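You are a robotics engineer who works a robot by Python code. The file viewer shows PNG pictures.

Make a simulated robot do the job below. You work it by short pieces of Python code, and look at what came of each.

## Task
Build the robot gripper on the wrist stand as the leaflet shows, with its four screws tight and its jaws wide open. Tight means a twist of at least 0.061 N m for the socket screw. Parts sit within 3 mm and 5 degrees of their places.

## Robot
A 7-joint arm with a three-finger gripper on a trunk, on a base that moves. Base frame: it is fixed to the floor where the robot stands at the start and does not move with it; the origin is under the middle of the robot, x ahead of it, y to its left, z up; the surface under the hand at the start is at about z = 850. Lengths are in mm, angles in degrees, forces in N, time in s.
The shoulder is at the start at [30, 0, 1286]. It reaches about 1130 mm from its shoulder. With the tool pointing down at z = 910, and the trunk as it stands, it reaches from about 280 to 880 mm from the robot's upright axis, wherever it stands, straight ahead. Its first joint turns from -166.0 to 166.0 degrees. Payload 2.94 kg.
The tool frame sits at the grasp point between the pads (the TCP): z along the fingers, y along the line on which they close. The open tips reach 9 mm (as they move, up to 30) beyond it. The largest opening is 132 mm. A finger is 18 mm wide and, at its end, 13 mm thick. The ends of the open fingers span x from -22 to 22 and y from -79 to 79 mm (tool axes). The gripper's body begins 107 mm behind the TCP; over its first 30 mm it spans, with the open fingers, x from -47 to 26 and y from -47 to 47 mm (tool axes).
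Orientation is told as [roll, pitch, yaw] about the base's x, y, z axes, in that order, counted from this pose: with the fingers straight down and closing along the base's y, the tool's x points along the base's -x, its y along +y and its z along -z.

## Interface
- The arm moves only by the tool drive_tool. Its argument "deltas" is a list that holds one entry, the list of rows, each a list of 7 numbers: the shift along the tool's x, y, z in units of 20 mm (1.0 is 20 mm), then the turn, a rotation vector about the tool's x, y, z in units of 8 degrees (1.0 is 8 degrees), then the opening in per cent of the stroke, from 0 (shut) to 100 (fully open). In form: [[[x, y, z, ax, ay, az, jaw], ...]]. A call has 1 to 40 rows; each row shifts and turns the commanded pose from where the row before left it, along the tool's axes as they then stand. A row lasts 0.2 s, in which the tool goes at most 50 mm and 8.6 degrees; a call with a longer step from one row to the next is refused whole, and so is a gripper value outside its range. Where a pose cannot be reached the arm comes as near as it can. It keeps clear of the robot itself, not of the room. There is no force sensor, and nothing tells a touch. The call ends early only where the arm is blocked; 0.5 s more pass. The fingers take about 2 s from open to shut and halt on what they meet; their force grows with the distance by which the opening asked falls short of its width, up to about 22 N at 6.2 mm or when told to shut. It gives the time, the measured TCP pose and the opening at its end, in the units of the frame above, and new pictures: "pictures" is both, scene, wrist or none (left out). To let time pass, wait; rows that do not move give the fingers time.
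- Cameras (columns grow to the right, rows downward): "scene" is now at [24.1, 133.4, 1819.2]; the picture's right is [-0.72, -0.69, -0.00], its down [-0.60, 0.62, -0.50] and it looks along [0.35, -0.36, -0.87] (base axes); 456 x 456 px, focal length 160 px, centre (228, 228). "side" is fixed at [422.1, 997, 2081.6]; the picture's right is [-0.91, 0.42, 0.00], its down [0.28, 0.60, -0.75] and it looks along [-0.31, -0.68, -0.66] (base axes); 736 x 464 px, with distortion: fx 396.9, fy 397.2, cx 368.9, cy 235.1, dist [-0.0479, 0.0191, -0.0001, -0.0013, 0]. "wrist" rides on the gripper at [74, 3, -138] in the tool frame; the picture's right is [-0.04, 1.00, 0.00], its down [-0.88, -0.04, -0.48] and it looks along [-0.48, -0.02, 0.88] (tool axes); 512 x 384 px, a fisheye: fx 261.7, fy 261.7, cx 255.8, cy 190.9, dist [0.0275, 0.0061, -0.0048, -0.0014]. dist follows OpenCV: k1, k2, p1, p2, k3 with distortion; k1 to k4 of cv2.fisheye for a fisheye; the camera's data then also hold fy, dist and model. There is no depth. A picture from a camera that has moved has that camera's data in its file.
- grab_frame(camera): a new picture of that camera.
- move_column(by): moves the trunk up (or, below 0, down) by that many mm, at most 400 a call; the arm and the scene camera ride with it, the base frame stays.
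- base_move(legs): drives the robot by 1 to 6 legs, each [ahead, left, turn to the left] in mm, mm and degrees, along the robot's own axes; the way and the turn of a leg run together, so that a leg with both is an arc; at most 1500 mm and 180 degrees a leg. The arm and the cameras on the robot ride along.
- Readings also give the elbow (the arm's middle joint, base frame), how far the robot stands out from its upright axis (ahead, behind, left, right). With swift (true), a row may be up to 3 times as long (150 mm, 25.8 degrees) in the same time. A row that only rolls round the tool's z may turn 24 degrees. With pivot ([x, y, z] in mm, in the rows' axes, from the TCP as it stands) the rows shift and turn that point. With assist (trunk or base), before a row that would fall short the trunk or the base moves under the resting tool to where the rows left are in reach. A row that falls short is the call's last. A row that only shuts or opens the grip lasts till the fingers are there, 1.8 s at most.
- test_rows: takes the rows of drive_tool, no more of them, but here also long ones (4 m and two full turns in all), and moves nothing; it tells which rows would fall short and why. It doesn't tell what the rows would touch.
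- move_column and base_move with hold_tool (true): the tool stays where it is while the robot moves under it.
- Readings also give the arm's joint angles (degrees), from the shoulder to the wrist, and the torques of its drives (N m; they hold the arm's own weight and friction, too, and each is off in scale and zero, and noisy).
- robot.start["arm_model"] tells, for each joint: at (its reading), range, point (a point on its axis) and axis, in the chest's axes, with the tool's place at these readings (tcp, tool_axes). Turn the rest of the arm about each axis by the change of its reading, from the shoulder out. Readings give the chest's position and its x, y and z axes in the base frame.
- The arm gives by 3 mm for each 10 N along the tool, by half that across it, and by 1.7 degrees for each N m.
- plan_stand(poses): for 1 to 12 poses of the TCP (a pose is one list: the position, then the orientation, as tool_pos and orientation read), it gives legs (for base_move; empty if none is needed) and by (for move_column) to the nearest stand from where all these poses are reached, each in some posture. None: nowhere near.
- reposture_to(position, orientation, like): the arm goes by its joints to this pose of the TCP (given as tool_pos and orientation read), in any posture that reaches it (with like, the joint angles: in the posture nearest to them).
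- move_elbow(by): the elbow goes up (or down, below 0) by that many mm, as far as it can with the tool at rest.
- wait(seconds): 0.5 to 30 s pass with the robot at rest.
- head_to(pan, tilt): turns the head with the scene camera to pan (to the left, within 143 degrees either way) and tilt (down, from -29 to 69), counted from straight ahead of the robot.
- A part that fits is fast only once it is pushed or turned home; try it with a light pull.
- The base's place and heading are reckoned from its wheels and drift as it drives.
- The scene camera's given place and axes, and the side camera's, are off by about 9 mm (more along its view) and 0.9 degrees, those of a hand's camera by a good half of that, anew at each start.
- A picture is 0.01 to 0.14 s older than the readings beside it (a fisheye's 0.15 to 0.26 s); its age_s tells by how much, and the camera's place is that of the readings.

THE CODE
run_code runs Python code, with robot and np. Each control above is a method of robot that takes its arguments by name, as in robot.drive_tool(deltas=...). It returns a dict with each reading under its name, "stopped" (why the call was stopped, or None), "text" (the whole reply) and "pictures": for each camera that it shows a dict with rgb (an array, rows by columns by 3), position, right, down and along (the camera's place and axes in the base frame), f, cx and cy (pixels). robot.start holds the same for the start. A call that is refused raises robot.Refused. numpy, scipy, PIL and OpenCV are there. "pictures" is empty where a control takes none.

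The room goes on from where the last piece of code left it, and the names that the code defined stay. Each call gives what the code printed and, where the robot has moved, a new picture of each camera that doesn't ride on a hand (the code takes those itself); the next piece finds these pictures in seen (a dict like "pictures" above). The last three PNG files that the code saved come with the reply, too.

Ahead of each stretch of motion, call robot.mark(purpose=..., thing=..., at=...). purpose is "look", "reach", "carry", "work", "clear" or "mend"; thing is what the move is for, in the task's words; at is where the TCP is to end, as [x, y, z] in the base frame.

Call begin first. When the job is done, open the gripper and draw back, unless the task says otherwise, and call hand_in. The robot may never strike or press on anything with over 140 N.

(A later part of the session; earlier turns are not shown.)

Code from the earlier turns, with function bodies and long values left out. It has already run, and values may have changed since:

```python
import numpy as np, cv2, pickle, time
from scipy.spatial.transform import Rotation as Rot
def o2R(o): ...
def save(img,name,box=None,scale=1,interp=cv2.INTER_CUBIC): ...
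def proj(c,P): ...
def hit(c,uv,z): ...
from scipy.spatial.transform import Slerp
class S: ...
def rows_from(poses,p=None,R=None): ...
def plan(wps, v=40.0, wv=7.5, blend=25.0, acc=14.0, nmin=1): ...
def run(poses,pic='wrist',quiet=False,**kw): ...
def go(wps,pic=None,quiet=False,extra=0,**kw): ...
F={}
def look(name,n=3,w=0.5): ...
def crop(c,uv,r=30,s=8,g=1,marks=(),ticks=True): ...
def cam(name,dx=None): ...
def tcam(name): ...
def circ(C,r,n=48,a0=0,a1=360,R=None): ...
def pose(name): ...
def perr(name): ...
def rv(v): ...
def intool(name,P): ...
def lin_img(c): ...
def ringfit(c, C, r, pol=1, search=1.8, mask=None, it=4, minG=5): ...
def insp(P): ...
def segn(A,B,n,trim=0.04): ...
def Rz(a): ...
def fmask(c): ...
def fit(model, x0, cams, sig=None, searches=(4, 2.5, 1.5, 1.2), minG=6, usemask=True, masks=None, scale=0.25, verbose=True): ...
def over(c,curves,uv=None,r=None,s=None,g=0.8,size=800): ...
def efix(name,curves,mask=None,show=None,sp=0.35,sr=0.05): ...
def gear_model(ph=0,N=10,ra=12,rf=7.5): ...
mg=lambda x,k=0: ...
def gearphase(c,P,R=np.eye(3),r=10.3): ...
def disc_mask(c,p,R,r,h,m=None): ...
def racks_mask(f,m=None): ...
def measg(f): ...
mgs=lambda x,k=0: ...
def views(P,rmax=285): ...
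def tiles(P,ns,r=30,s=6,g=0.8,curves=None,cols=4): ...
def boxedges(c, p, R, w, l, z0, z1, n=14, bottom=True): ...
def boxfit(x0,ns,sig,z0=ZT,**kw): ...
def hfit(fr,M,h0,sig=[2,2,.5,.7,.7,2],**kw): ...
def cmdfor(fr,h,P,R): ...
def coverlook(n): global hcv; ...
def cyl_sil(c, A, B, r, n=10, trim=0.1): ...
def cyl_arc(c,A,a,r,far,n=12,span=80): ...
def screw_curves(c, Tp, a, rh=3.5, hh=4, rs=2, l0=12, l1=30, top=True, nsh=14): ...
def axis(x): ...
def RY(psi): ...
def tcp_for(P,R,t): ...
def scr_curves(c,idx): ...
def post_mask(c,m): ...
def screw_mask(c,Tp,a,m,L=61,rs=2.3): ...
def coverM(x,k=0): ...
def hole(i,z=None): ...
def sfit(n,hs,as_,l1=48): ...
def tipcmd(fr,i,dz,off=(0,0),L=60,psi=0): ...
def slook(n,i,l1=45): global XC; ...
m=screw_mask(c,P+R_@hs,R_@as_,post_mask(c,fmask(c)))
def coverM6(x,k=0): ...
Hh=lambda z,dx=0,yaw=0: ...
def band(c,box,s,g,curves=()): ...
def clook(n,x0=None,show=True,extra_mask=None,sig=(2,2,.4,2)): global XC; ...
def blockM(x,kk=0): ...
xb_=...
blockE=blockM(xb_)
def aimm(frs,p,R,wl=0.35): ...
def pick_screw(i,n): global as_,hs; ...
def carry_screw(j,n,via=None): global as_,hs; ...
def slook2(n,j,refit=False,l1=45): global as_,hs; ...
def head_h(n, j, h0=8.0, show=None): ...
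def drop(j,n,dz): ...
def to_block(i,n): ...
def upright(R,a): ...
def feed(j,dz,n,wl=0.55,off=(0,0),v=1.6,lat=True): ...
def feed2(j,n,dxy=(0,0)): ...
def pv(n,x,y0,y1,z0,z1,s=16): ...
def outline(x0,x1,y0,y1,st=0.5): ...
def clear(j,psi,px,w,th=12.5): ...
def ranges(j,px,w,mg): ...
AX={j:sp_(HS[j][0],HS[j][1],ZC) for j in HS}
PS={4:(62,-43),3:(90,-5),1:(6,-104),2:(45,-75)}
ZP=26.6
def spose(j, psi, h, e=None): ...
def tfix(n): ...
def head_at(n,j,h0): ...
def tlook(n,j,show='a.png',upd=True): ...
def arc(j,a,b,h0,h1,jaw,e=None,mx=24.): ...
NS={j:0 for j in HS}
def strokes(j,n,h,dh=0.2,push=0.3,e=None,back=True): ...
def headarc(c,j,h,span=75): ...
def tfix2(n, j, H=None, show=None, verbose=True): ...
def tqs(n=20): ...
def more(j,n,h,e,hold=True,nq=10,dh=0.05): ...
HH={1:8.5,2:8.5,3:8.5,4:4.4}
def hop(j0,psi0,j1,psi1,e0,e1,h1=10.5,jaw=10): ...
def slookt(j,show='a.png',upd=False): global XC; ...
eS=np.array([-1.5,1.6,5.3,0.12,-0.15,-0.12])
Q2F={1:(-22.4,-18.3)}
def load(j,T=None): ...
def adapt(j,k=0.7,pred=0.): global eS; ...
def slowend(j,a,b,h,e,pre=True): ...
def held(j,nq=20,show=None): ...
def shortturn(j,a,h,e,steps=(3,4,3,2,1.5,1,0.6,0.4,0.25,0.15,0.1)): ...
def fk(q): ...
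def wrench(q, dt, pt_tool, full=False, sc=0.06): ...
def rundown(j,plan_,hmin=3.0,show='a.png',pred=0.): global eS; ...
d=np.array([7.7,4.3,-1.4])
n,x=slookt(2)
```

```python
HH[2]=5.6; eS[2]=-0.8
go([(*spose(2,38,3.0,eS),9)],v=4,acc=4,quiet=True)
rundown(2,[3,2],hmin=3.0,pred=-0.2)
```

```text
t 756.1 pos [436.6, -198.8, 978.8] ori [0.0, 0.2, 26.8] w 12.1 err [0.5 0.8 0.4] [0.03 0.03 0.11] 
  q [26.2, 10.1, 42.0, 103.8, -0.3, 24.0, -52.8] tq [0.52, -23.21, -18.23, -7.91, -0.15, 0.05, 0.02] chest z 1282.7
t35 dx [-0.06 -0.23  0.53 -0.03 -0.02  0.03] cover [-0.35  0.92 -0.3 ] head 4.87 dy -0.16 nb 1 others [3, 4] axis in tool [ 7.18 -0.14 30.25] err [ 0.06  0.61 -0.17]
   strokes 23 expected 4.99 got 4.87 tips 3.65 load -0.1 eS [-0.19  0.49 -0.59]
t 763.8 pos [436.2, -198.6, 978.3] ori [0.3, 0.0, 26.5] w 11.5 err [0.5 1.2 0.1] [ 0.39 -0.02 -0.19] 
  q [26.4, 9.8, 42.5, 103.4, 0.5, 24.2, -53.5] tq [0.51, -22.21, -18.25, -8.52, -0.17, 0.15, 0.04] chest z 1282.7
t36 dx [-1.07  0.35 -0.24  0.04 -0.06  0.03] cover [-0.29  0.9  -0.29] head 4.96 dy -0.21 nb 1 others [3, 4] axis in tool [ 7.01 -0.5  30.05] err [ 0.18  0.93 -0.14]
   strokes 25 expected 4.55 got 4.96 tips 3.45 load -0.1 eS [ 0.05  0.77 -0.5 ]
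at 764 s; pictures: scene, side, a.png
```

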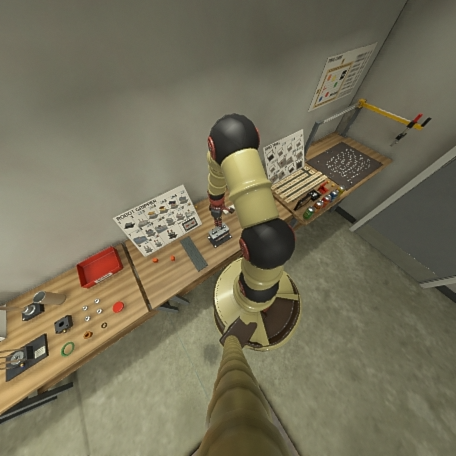

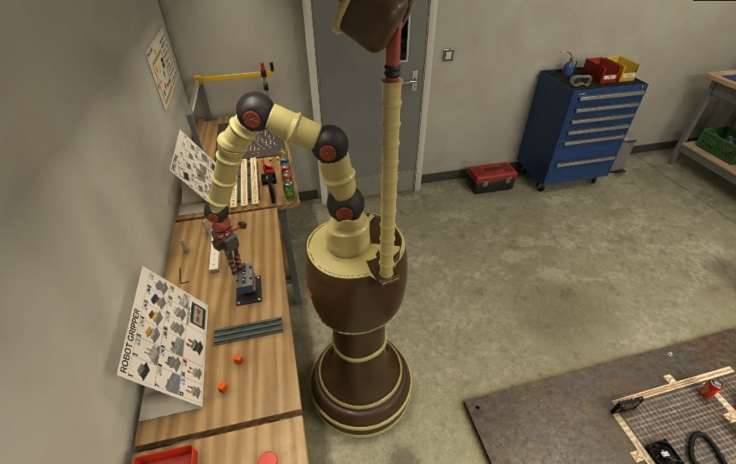

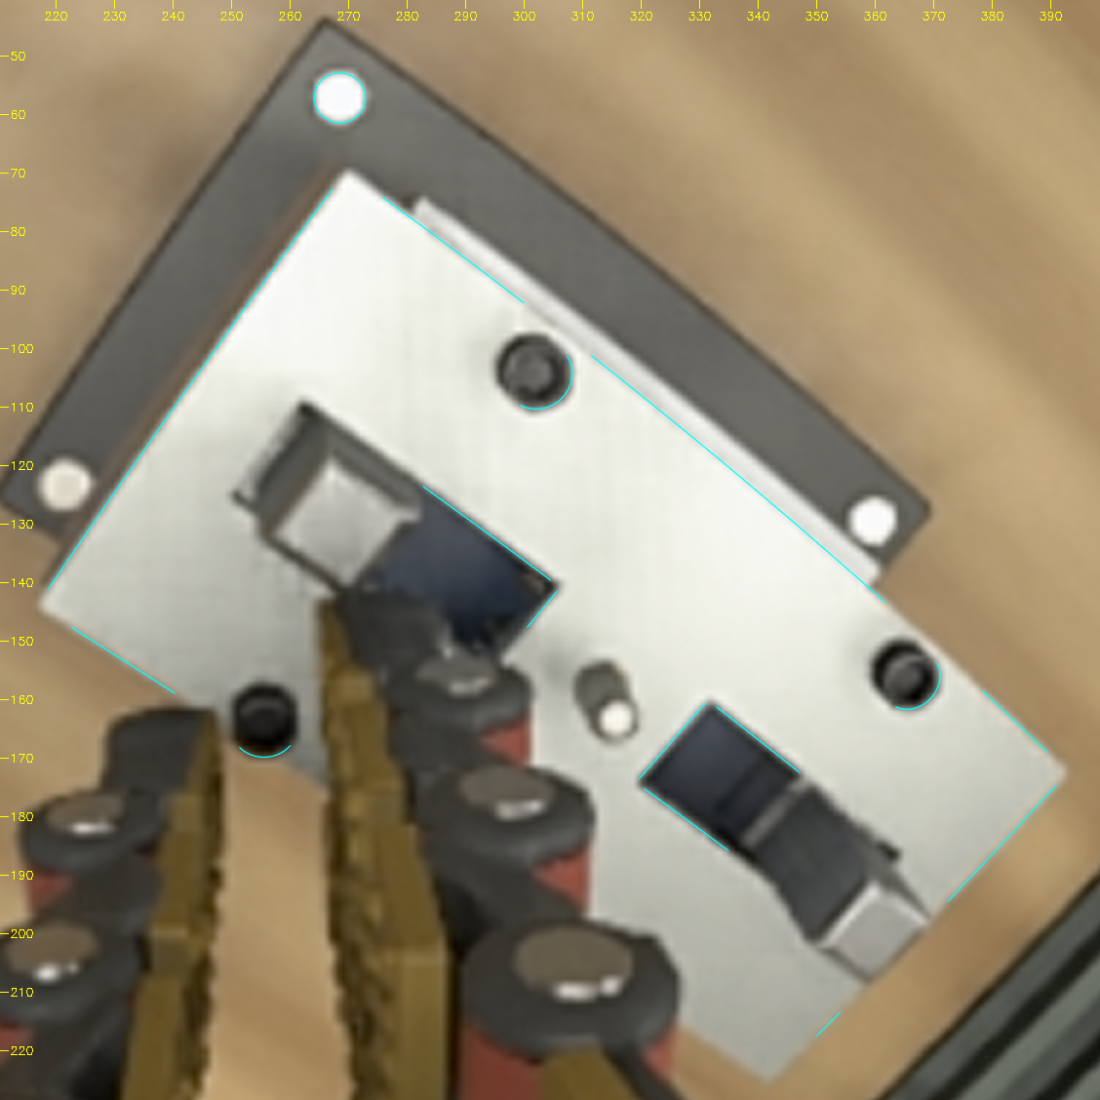

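```python
HH[2]=4.7
c=cam('p2b'); q=hit(c,np.array([[379.8,271],[445,253.5],[451.5,232.5]]),851.2); print(q)
c=cam('t0'); q2=hit(c,np.array([[13.5,164],[53,207],[62,195]]),851.2); print(q2)
ns=['p2b','p2a','xa','sa','t0','t3','sb','xb']; cs=[cam(n) for n in ns]
def key_curves(c,C,ul,us,Ll,Ls,r):
    L=cyl_sil(c,C+ul*6,C+ul*(Ll-2),r,24,0)+cyl_sil(c,C+us*6,C+us*(Ls-2),r,10,0)
    for u_,l in((ul,Ll),(us,Ls)):
        E=C+u_*l; v=c['position']-E; v/=np.linalg.norm(v); s=np.cross(u_,v); s/=np.linalg.norm(s); d=np.cross(v,s); d*=np.sign(d@u_)
        L.append(segn(E+d*r*abs(v@u_)-s*0.8,E+d*r*abs(v@u_)+s*0.8,4,0))
    return L
def keyM(cs):
    def M(x,k):
        ul=Rz(x[3])[:,0]; us=Rz(x[3]-90)[:,0]
        return key_curves(cs[k],x[:3],ul,us,x[4],x[5],x[6])
    return M
a0=np.degrees(np.arctan2(*(q[0]-q[1])[[1,0]]))
XK=fit(keyM(cs),[*q[1],a0,np.linalg.norm(q[0]-q[1]),np.linalg.norm(q[2]-q[1]),1.9],cs,sig=[3,3,1.5,3,4,4,1],searches=(3,1.5,1.2))
save(np.hstack([over(c,keyM(cs)(XK,k),size=520) for k,c in enumerate(cs) if k in(0,3,4)]),'a.png')
print('key in stand',insp(XK[:3]))
c=cam('k4a'); 
HB=[]
for uv in [(137,152.5),(174,149.3),(214.7,146.6),(300,142.7),(341,142),(378.3,142)]:
    P=hit(c,np.array(uv,float),xb_[5]); lin_img(c); o,rr,e=ringfit(c,P,3,1,2.5); P=hit(c,o,xb_[5]); HB.append(P); print(P,rr,e)
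```

```text
[[ 656.95 -419.89  851.2 ]
 [ 663.07 -327.26  851.2 ]
 [ 628.91 -325.32  851.2 ]]
[[ 654.47 -418.56  851.2 ]
 [ 662.11 -327.72  851.2 ]
 [ 627.67 -324.03  851.2 ]]
fit [ 663.28 -328.12  851.56  -94.68   92.26   33.32    2.2 ] sd [0.11 0.06 0.06 0.09 0.13 0.14 0.02] n 577 inl 0.82 med 0.21
key in stand [ 279.04 -106.98  -50.03]
[ 475.01 -558.13  875.53] 5.22712601164544 0.07193944167880952
[ 481.89 -523.86  875.53] 3.1324902742154546 0.12067643397003344
[ 488.91 -489.73  875.53] 3.175220669954814 0.11426978387392789
[ 502.6  -421.13  875.53] 2.8091765015414536 0.08581637423267938
[ 509.63 -386.87  875.53] 2.816704578895604 0.08102061176340715
[ 516.48 -352.5   875.53] 2.7464832845956204 0.09605615849894895
at 764 s; pictures: a.png
```

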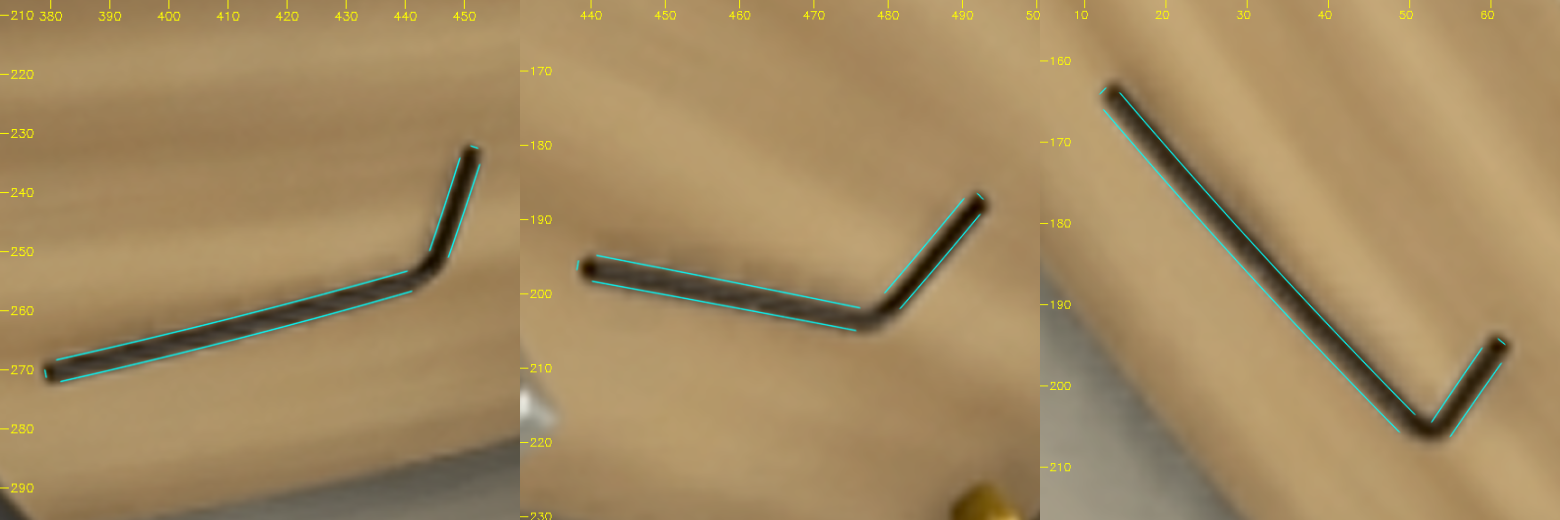

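```python
XK0=XK.copy()
RKY=o2R([0,0,XK[3]+90]); print(RKY[:,0],Rz(XK[3]-90)[:,0])
pk=tcp_for(XK[:3],RKY,[-15,0,26.3]); print(pk)
robot.mark(purpose='reach',thing='hex key',at=[float(round(a)) for a in pk])
p,R=pk+[0,0,16]-eS[:3],rv(-eS[3:])@RKY
go([(S.p+[2,-1,30],None,9),(p+[-25,15,75],R,9),(p,R,9)],v=38,acc=12,blend=28,extra=1)
look('y0'); save(F['y0']['rgb'],'b.png',scale=2)
c=cam('y0'); m=fmask(c); efix('y0',blockE+[(circ(HB[i],r,16),1) for i,r in((2,3.17),(3,2.8),(4,2.8),(5,2.8))],m)
c=cam('y0'); xk=fit(keyM([c]),XK,[c],sig=[2,2,.1,1,.5,.5,.3],searches=(3,1.5,1.2))
save(over(c,keyM([c])(xk,0),size=900),'a.png'); print(intool('y0',xk[:3]))
```

```text
[-1.    0.08  0.  ] [-1.    0.08  0.  ]
[ 648.33 -326.89  877.86]
t 767.7 pos [649.7, -327.6, 895.6] ori [0.1, 0.2, -4.7] w 11.5 err [1.4 0.1 1.2] [ 0.24  0.04 -0.14] 
  q [28.0, 46.9, 28.8, 62.9, 0.2, 41.1, -23.3] tq [-0.5, -38.39, -22.26, -11.04, -0.03, 0.0, 0.06] chest z 1282.7
Traceback (most recent call last):
  File "code166", line 8, in <module>
    c=cam('y0'); m=fmask(c); efix('y0',blockE+[(circ(HB[i],r,16),1) for i,r in((2,3.17),(3,2.8),(4,2.8),(5,2.8))],m)
                             ~~~~^^^^^^^^^^^^^^^^^^^^^^^^^^^^^^^^^^^^^^^^^^^^^^^^^^^^^^^^^^^^^^^^^^^^^^^^^^^^^^^^^^^
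  File "code47", line 13, in efix
    x=fit(model,np.zeros(6),[c0],sig=[sp/2]*3+[sr/2]*3,searches=(2.5,1.5,1.2),masks=None if mask is None else [mask|fmask(c0)],verbose=False)
  File "code47", line 12, in model
    Q=rv(dx[3:]); return [(q-P-dx[:3])@Q+P for q in curves]
                           ~^~
ValueError: setting an array element with a sequence. The requested array has an inhomogeneous shape after 1 dimensions. The detected shape was (2,) + inhomogeneous part.
at 768 s; pictures: scene, side, b.png
```

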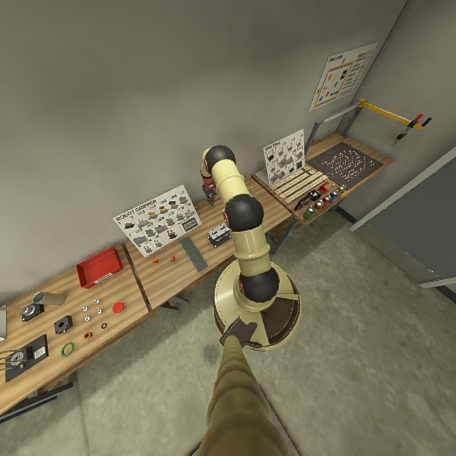

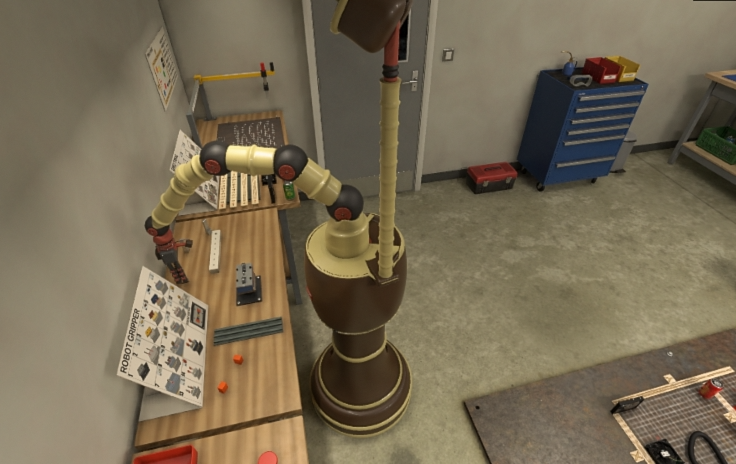

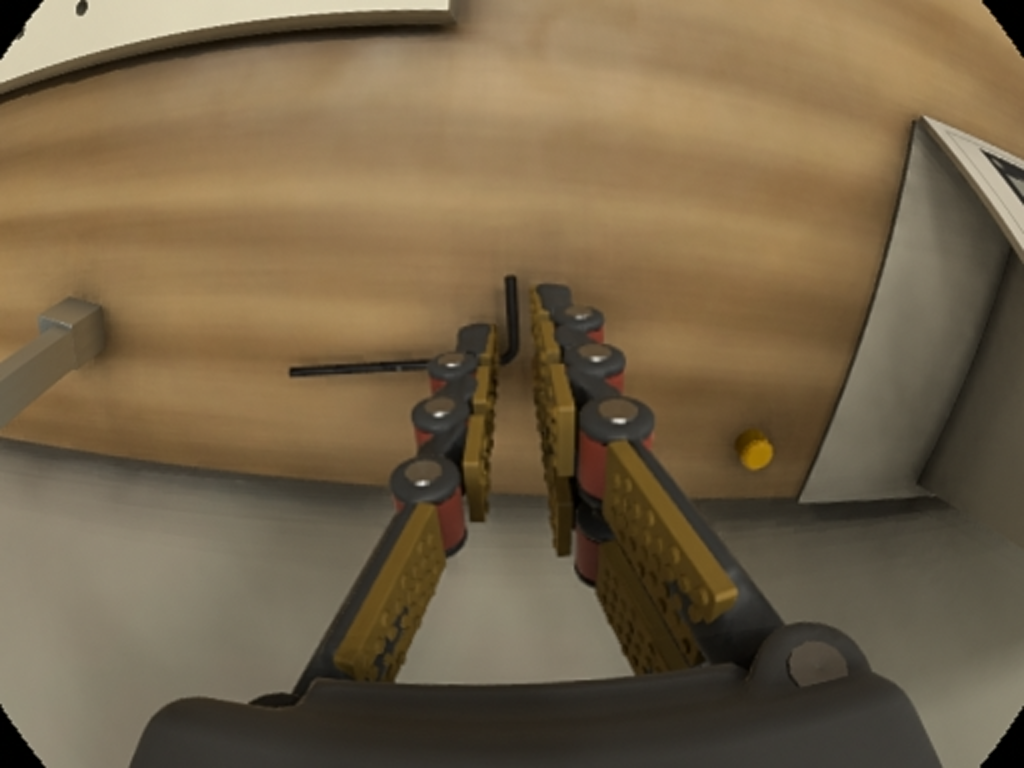

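```python
c=cam('y0'); xk=fit(keyM([c]),XK,[c],sig=[2,2,.05,1,.5,.5,.3],searches=(3,1.5,1.2))
save(np.vstack([crop(c,(205,165),70,10,0.6,[proj(c,q) for q in keyM([c])(xk,0)])[350:1050],crop(c,(205,165),70,10,0.6)[350:1050]]),'a.png'); print(intool('y0',xk[:3]),*perr('y0'))
T0k=tqs(2).mean(0)[1:]; print(T0k)
```

```text
fit [ 662.7  -328.53  851.56  -94.67   92.12   33.55    2.08] sd [0.16 0.08 0.05 0.14 0.14 0.19 0.03] n 57 inl 1.00 med 0.08
[-13.64  -0.5   43.82] [0.96 0.65 1.05] [ 0.27 -0.03 -0.18]
[ -0.67 -37.8  -22.64 -10.94   0.01   0.07   0.  ]
at 769 s; pictures: scene, side, a.png
```

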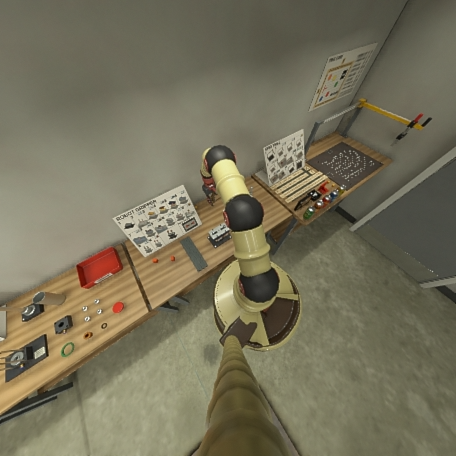

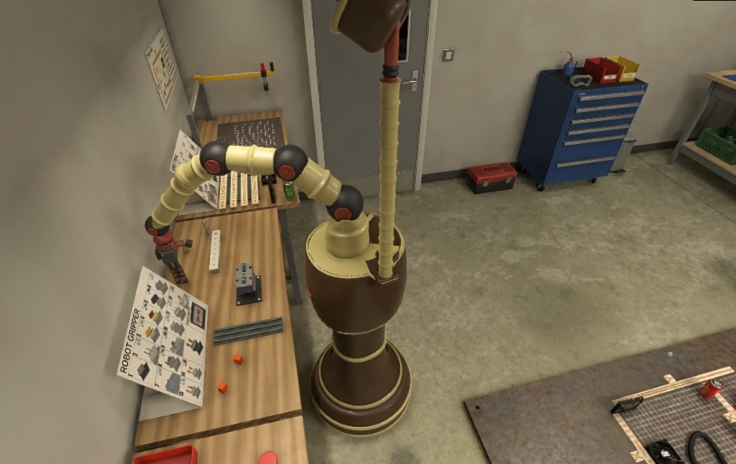

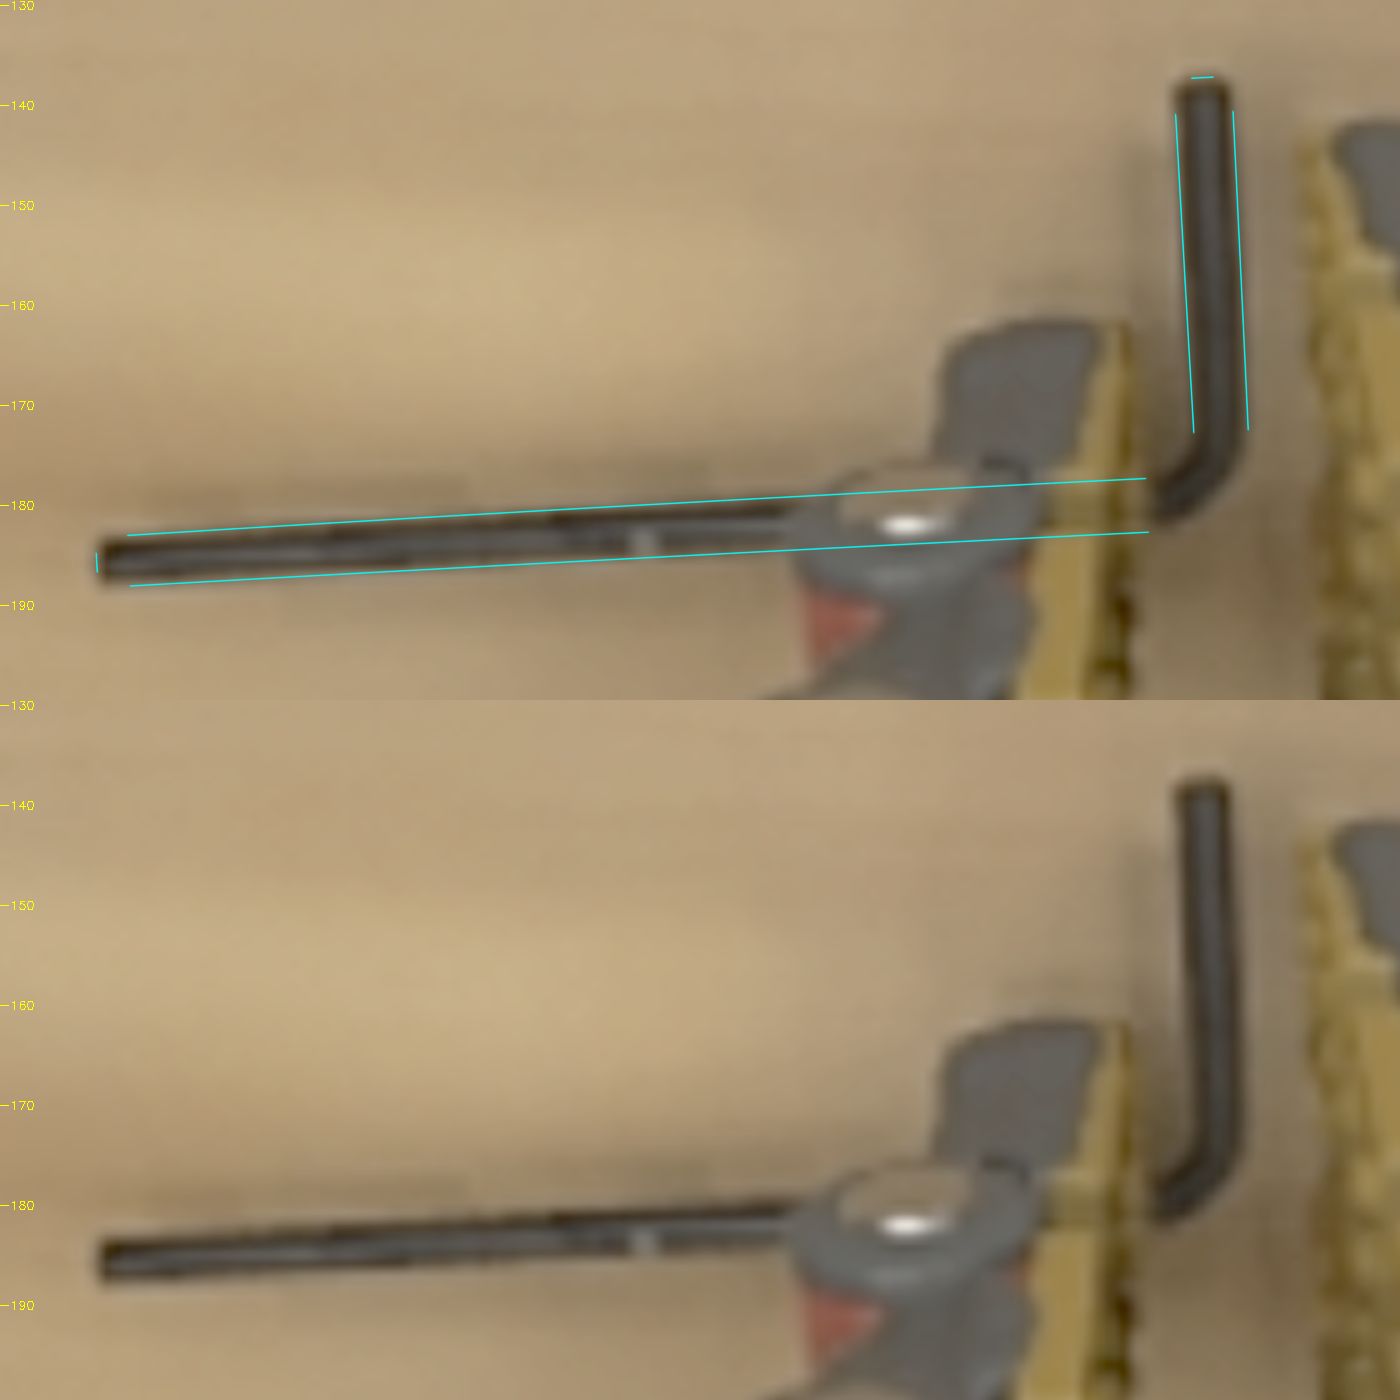

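```python
t=intool('y0',xk[:3]); P,R_=pose('y0')
d=R_@np.array([t[0]+15.5,t[1]+0.15,0]); Rl=rv(-perr('y0')[1])@RKY
p0=S.p.copy()
go([(p0+d+[0,0,-10],Rl,9),(p0+d+[0,0,-17.8],Rl,9)],v=5,acc=3,blend=2,extra=1)
look('y1'); print('load',wrench(S.last['joint angles'],np.array(S.last['joint torques'])-T0k,[0,0,28])[0],pose('y1')[0],intool('y1',xk[:3]))
c=cam('y1'); save(crop(c,(235,170),50,10,0.6),'a.png')
```

```text
t 770.5 pos [646.8, -327.1, 878.2] ori [-0.2, -0.2, -4.7] w 11.5 err [0.4 0.8 1.6] [ 0.06 -0.21 -0.2 ] 
  q [28.0, 48.0, 29.4, 62.7, 0.0, 39.3, -23.2] tq [0.31, -38.56, -22.56, -10.29, -0.01, -0.1, 0.04] chest z 1282.7
load [-0.    0.48  0.52] [ 646.75 -327.01  877.3 ] [-15.92  -0.13  25.81]
at 771 s; pictures: scene, side, a.png
```

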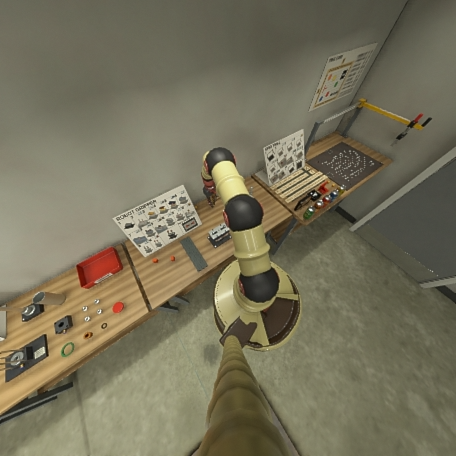

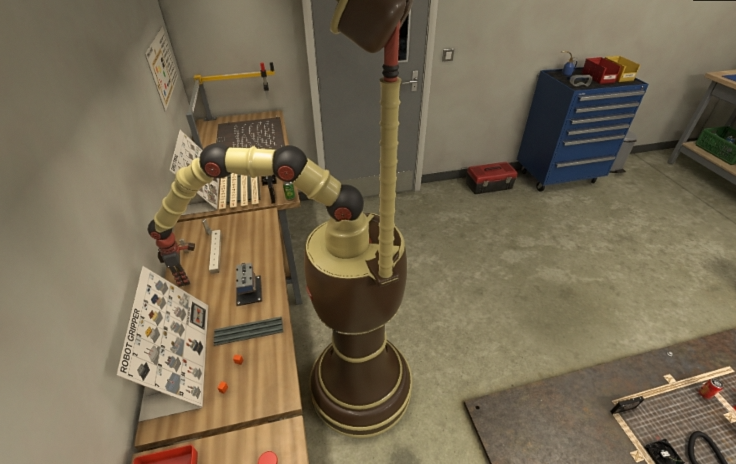

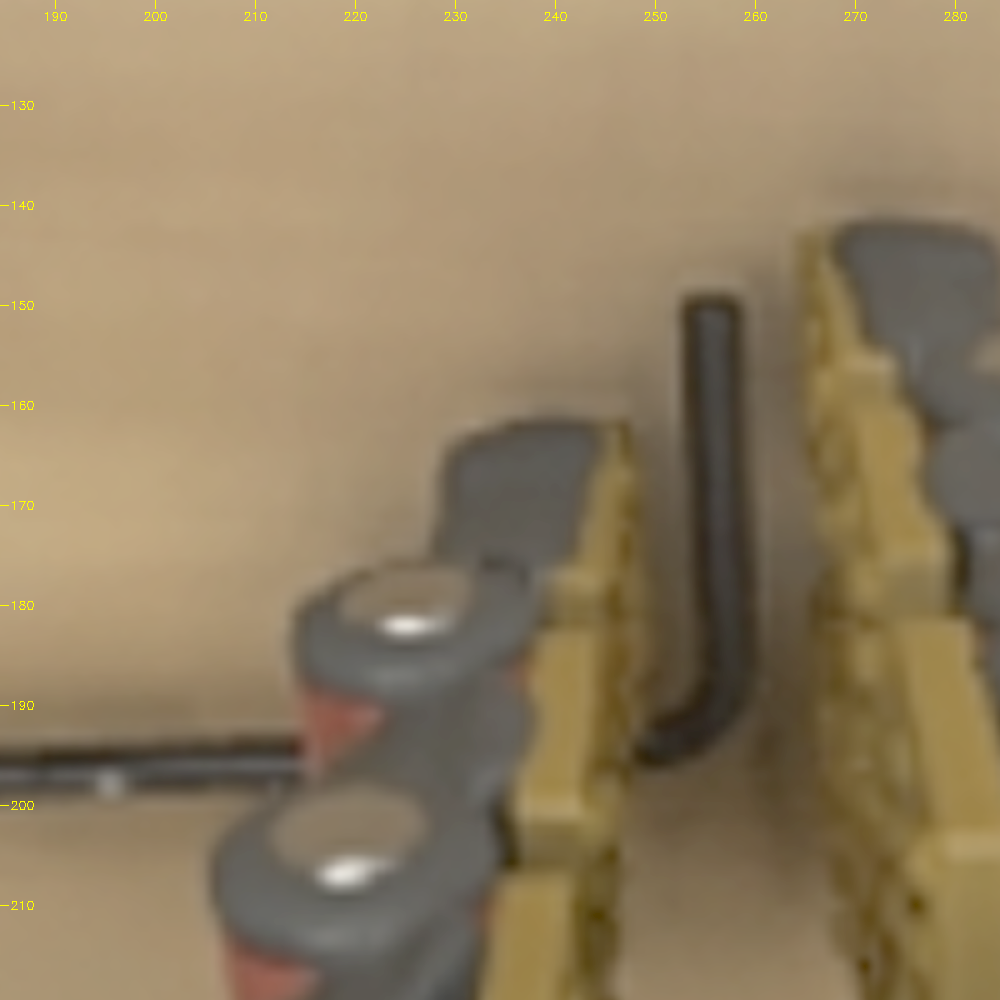

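```python
p0=S.p.copy()
r=run([(p0+[0,0,-1.2],S.R,9),(p0+[0,0,-2.3],S.R,9),(p0+[0,0,-2.3],S.R,0)],pic=None)
look('y2'); print('load',wrench(S.last['joint angles'],(np.array(S.last['joint torques'])+r['joint torques'])/2-T0k,[0,0,28])[0],pose('y2')[0],intool('y2',xk[:3]),S.w)
c=cam('y2'); save(crop(c,(205,175),70,10,0.6)[300:1100],'a.png')
```

```text
t 772.5 pos [646.2, -327.3, 878.1] ori [0.2, -0.1, -4.7] w 4.2 err [-0.2  0.6  3.8] [ 0.46 -0.14 -0.2 ] 
  q [28.1, 48.5, 29.2, 62.3, 0.4, 39.8, -23.7] tq [-0.17, -35.91, -20.15, -10.08, 0.06, -0.46, 0.05] chest z 1282.4
load [-1.27  0.91  4.8 ] [ 647.22 -327.34  876.91] [-15.52   0.06  25.35] 4.2
at 773 s; pictures: scene, side, a.png
```

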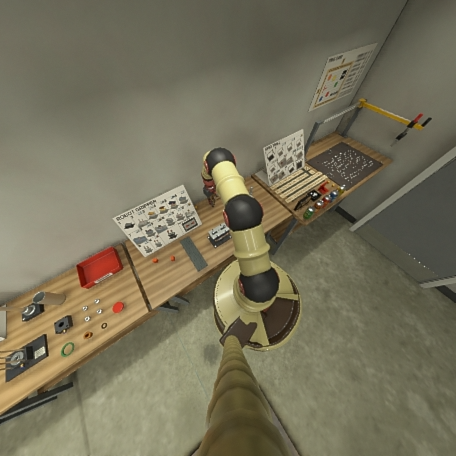

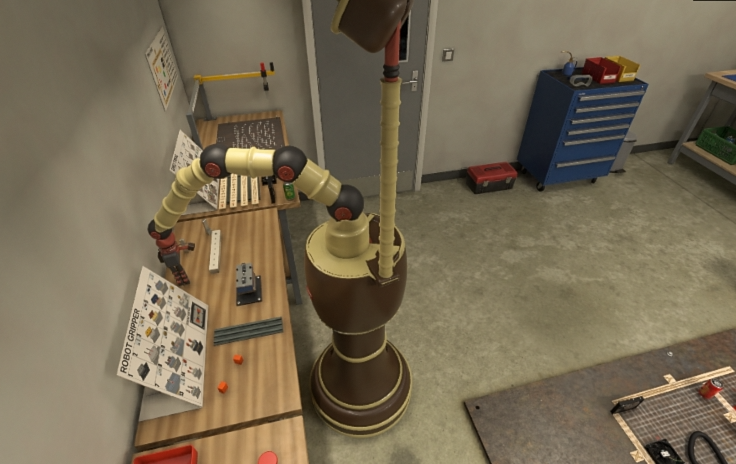

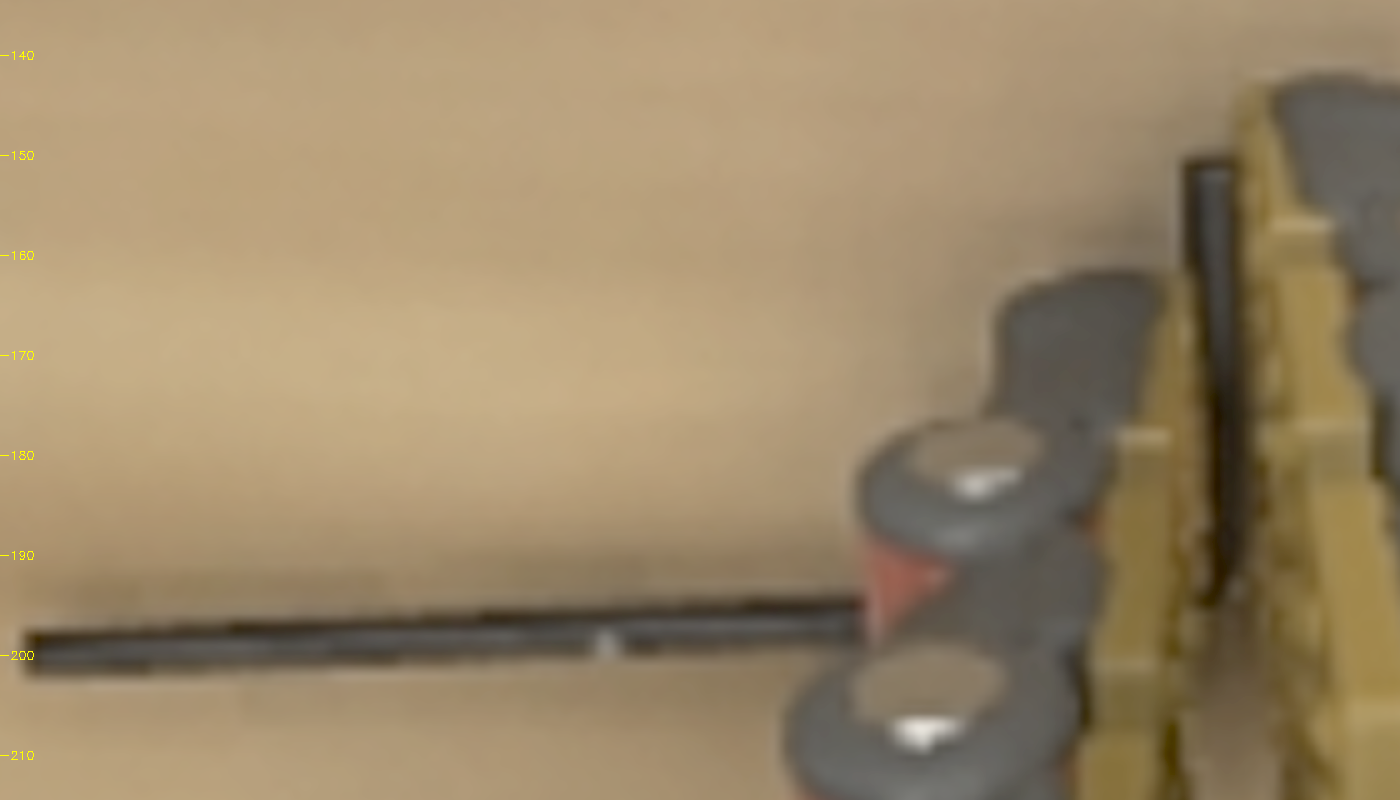

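```python
robot.mark(purpose='carry',thing='hex key',at=[489,-490,945])
go([(S.p+[0,0,32],None,0)],v=9,acc=3,extra=1)
look('y3'); tc=tcam('y3')
def keyT(x):
    # corner in the tool, spin about the short arm (long arm toward -y, + = toward +z), swing about y
    Q=rv([0,x[4],0]); us=Q@np.array([1.,0,0]); ul=Q@np.array([0,-np.cos(np.radians(x[3])),np.sin(np.radians(x[3]))]); return np.array(x[:3]),ul,us
KL,KS=92.0,33.2
def keyfitT(n,x0,sig):
    tc=tcam(n)
    def M(x,k):
        C,ul,us=keyT(x); L=key_curves(tc,C,ul,us,KL,KS,2.05); return [L[0],L[1],L[4],L[5],L[2][-3:]]
    mk=fmask(tc); q=proj(tc,np.array(x0[:3])+[KS,0,0]).astype(int); mk[q[1]-6:q[1]+6,q[0]-6:q[0]+2]=0
    x=fit(M,x0,[tc],sig=sig,masks=[mk],searches=(4,2.5,1.5,1.2)); return x,M(x,0)
xt0,L=keyfitT('y2',[-15.5,0,25.4,0,0],[1,.5,.3,.2,.3])
xt,L=keyfitT('y3',xt0,[.3,.3,.5,8,.5])
save(np.vstack([crop(tc,(205,175),70,10,0.6,[proj(tc,q) for q in L])[300:1100]]),'a.png'); print(S.w)
```

```text
t 774.6 pos [645.9, -327.7, 906.4] ori [0.2, -0.1, -4.8] w 4.1 err [-0.5  0.2  0.1] [ 0.46 -0.14 -0.3 ] 
  q [28.2, 45.4, 29.0, 64.1, 0.4, 41.2, -23.7] tq [-0.12, -38.76, -22.88, -11.52, -0.14, 0.05, 0.0] chest z 1283.4
fit [-16.31  -0.4   25.14  -0.2   -0.08] sd [0.11 0.11 0.24 0.13 0.28] n 41 inl 0.98 med 0.11
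fit [-16.18  -0.22  25.21   9.69  -0.19] sd [0.18 0.11 0.44 0.49 0.49] n 13 inl 0.54 med 0.16
4.1
at 775 s; pictures: scene, side, a.png
```

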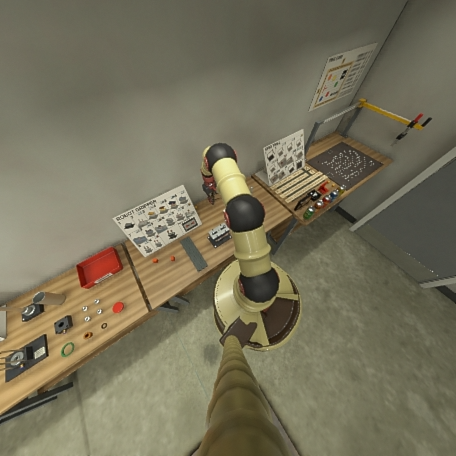

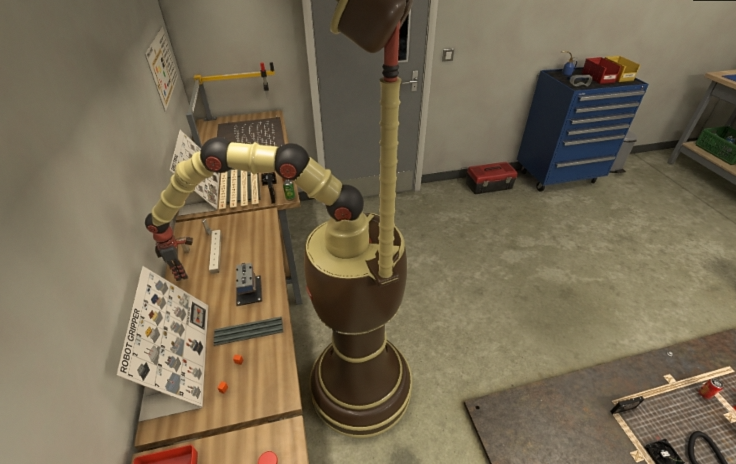

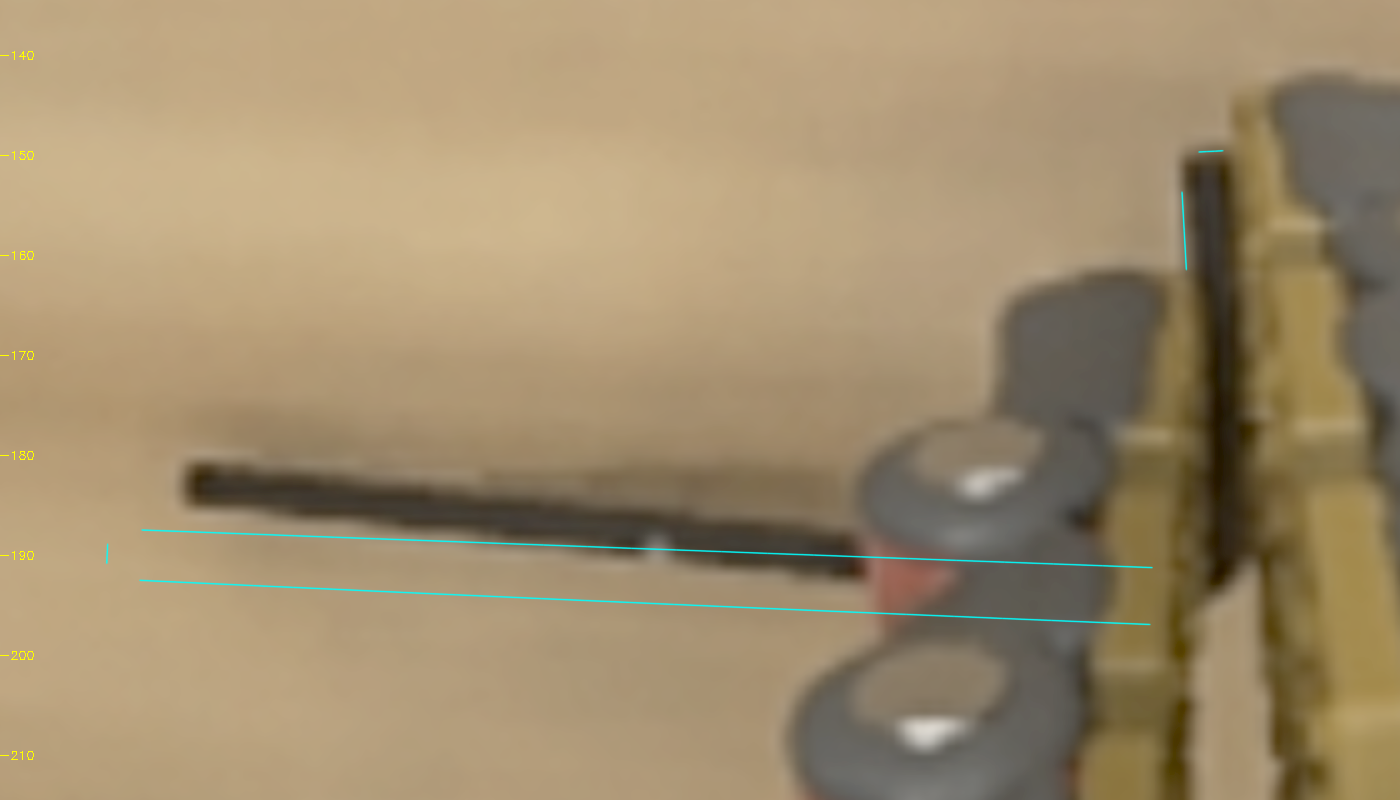

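```python
go([(S.p+[-6,0,45],None,0)],v=12,acc=4,extra=1)
look('y4'); tc=tcam('y4')
save(crop(tc,(205,165),70,10,0.6)[200:1100],'a.png'); print(S.w)
for a in(20,30,40): C,ul,us=keyT([-16.3,-0.3,25.2,a,0]); print(a,proj(tc,C+KL*ul))
```

```text
t 776.7 pos [640.4, -328.2, 949.8] ori [0.2, -0.1, -4.8] w 4.1 err [-0.  -0.3 -1.5] [ 0.46 -0.14 -0.3 ] 
  q [28.4, 40.7, 28.6, 66.8, 0.4, 43.4, -23.9] tq [-0.6, -36.9, -23.97, -11.42, -0.12, 0.07, 0.05] chest z 1283.4
4.1
20 [157.22 180.87]
30 [169.1  173.22]
40 [182.12 166.72]
at 777 s; pictures: scene, side, a.png
```

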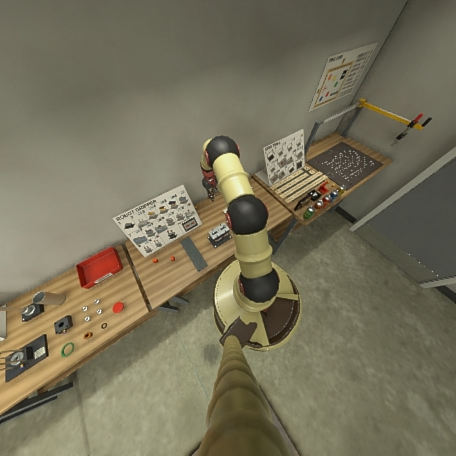

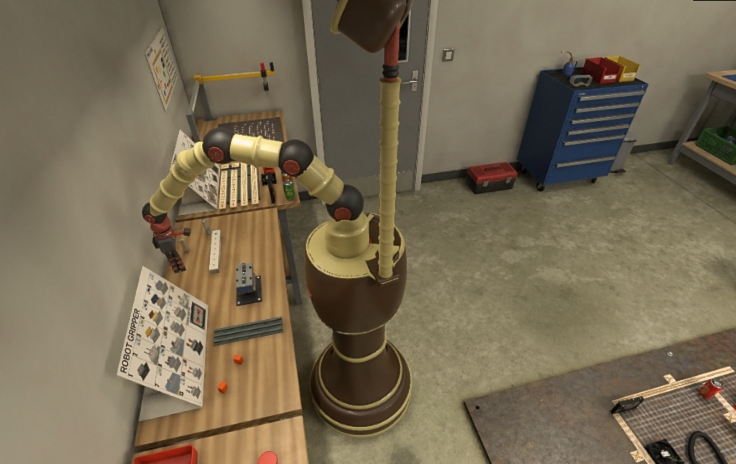

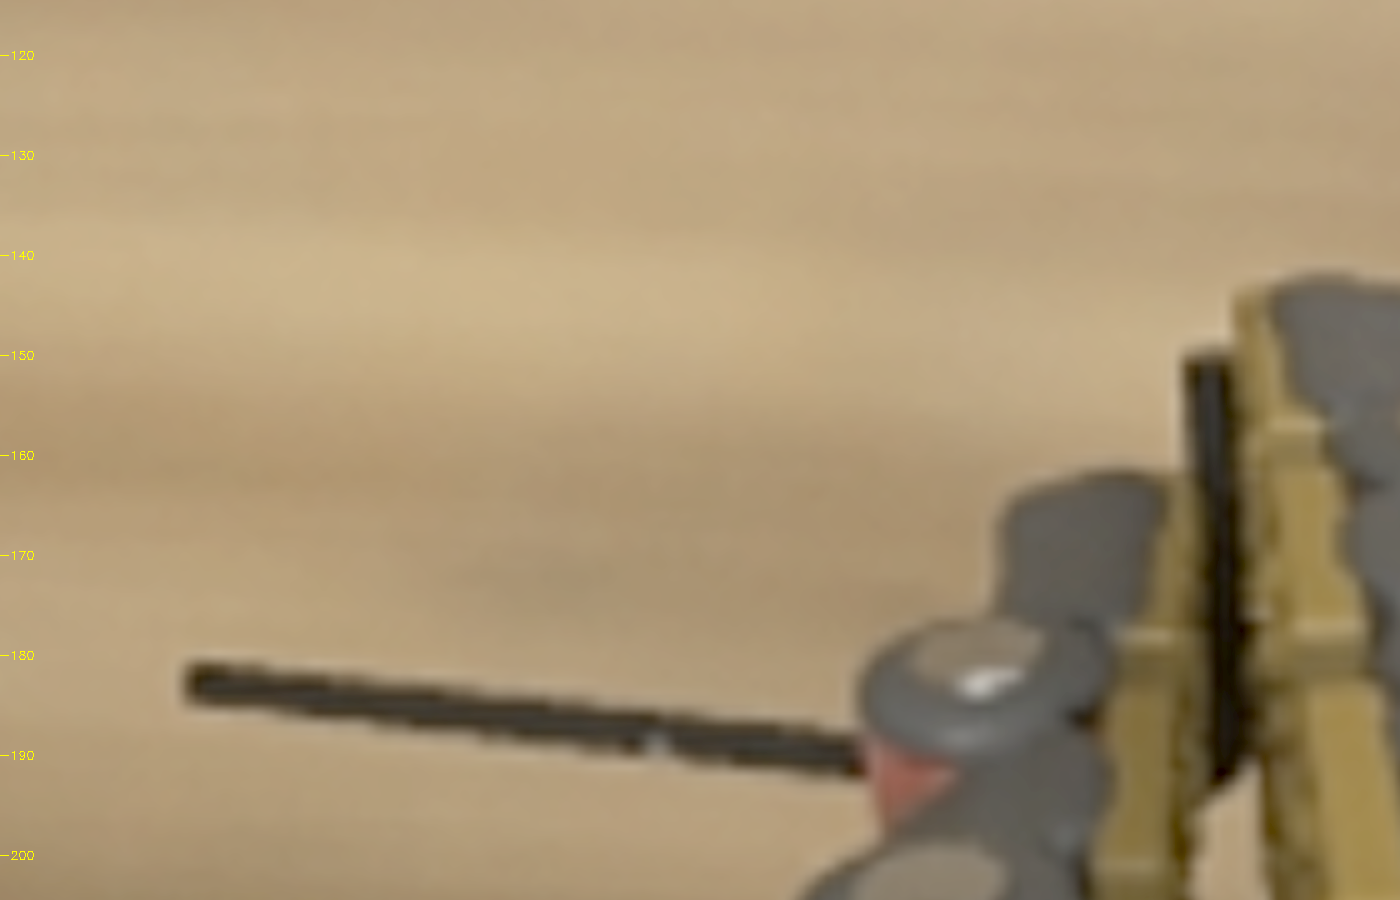

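```python
xt,L=keyfitT('y4',[-16.3,-0.35,25.15,17.5,0],[.3,.3,.3,3,.4])
save(crop(tc,(205,165),70,10,0.6,[proj(tc,q) for q in L])[200:1100],'a.png')
def keypose(xt,tip,head,lean=(0,0)):
    C,ul,us=keyT(xt); Bt=np.stack([us,np.cross(ul,us),ul],1)
    w_us=Rz(head+90)[:,0]; w_ul=np.array([0,0,-1.]); Bw=rv([*lean,0])@np.stack([w_us,np.cross(w_ul,w_us),w_ul],1)
    R=Bw@Bt.T; return np.asarray(tip,float)-R@(C+KL*ul),R
HK=HB[2].copy()
for hd in(0,15,30):
    p,R=keypose(xt,HK+[0,0,8],hd); print(hd,p,R[:,2])
    pm=(S.p+p)/2; pm[2]=1010; Rm=Slerp([0,1],Rot.from_matrix([S.R,R]))(0.5).as_matrix()
    r=robot.test_rows(deltas=[rows_from(plan([(pm,Rm,0),(p+[0,0,20],R,0),(p,R,0),(p+[0,0,-30],R,0)],v=30,wv=6))]); print(r['text'])
```

```text
fit [-16.14  -0.26  25.22  17.45   0.06] sd [0.12 0.11 0.27 0.17 0.23] n 39 inl 0.97 med 0.15
0 [ 464.94 -473.56  983.33] [ 0.95 -0.   -0.3 ]
every row is in reach
15 [ 461.57 -480.31  983.33] [ 0.92  0.25 -0.3 ]
every row is in reach
30 [ 460.07 -487.71  983.33] [ 0.83  0.48 -0.3 ]
every row is in reach
at 777 s; pictures: scene, side, a.png
```

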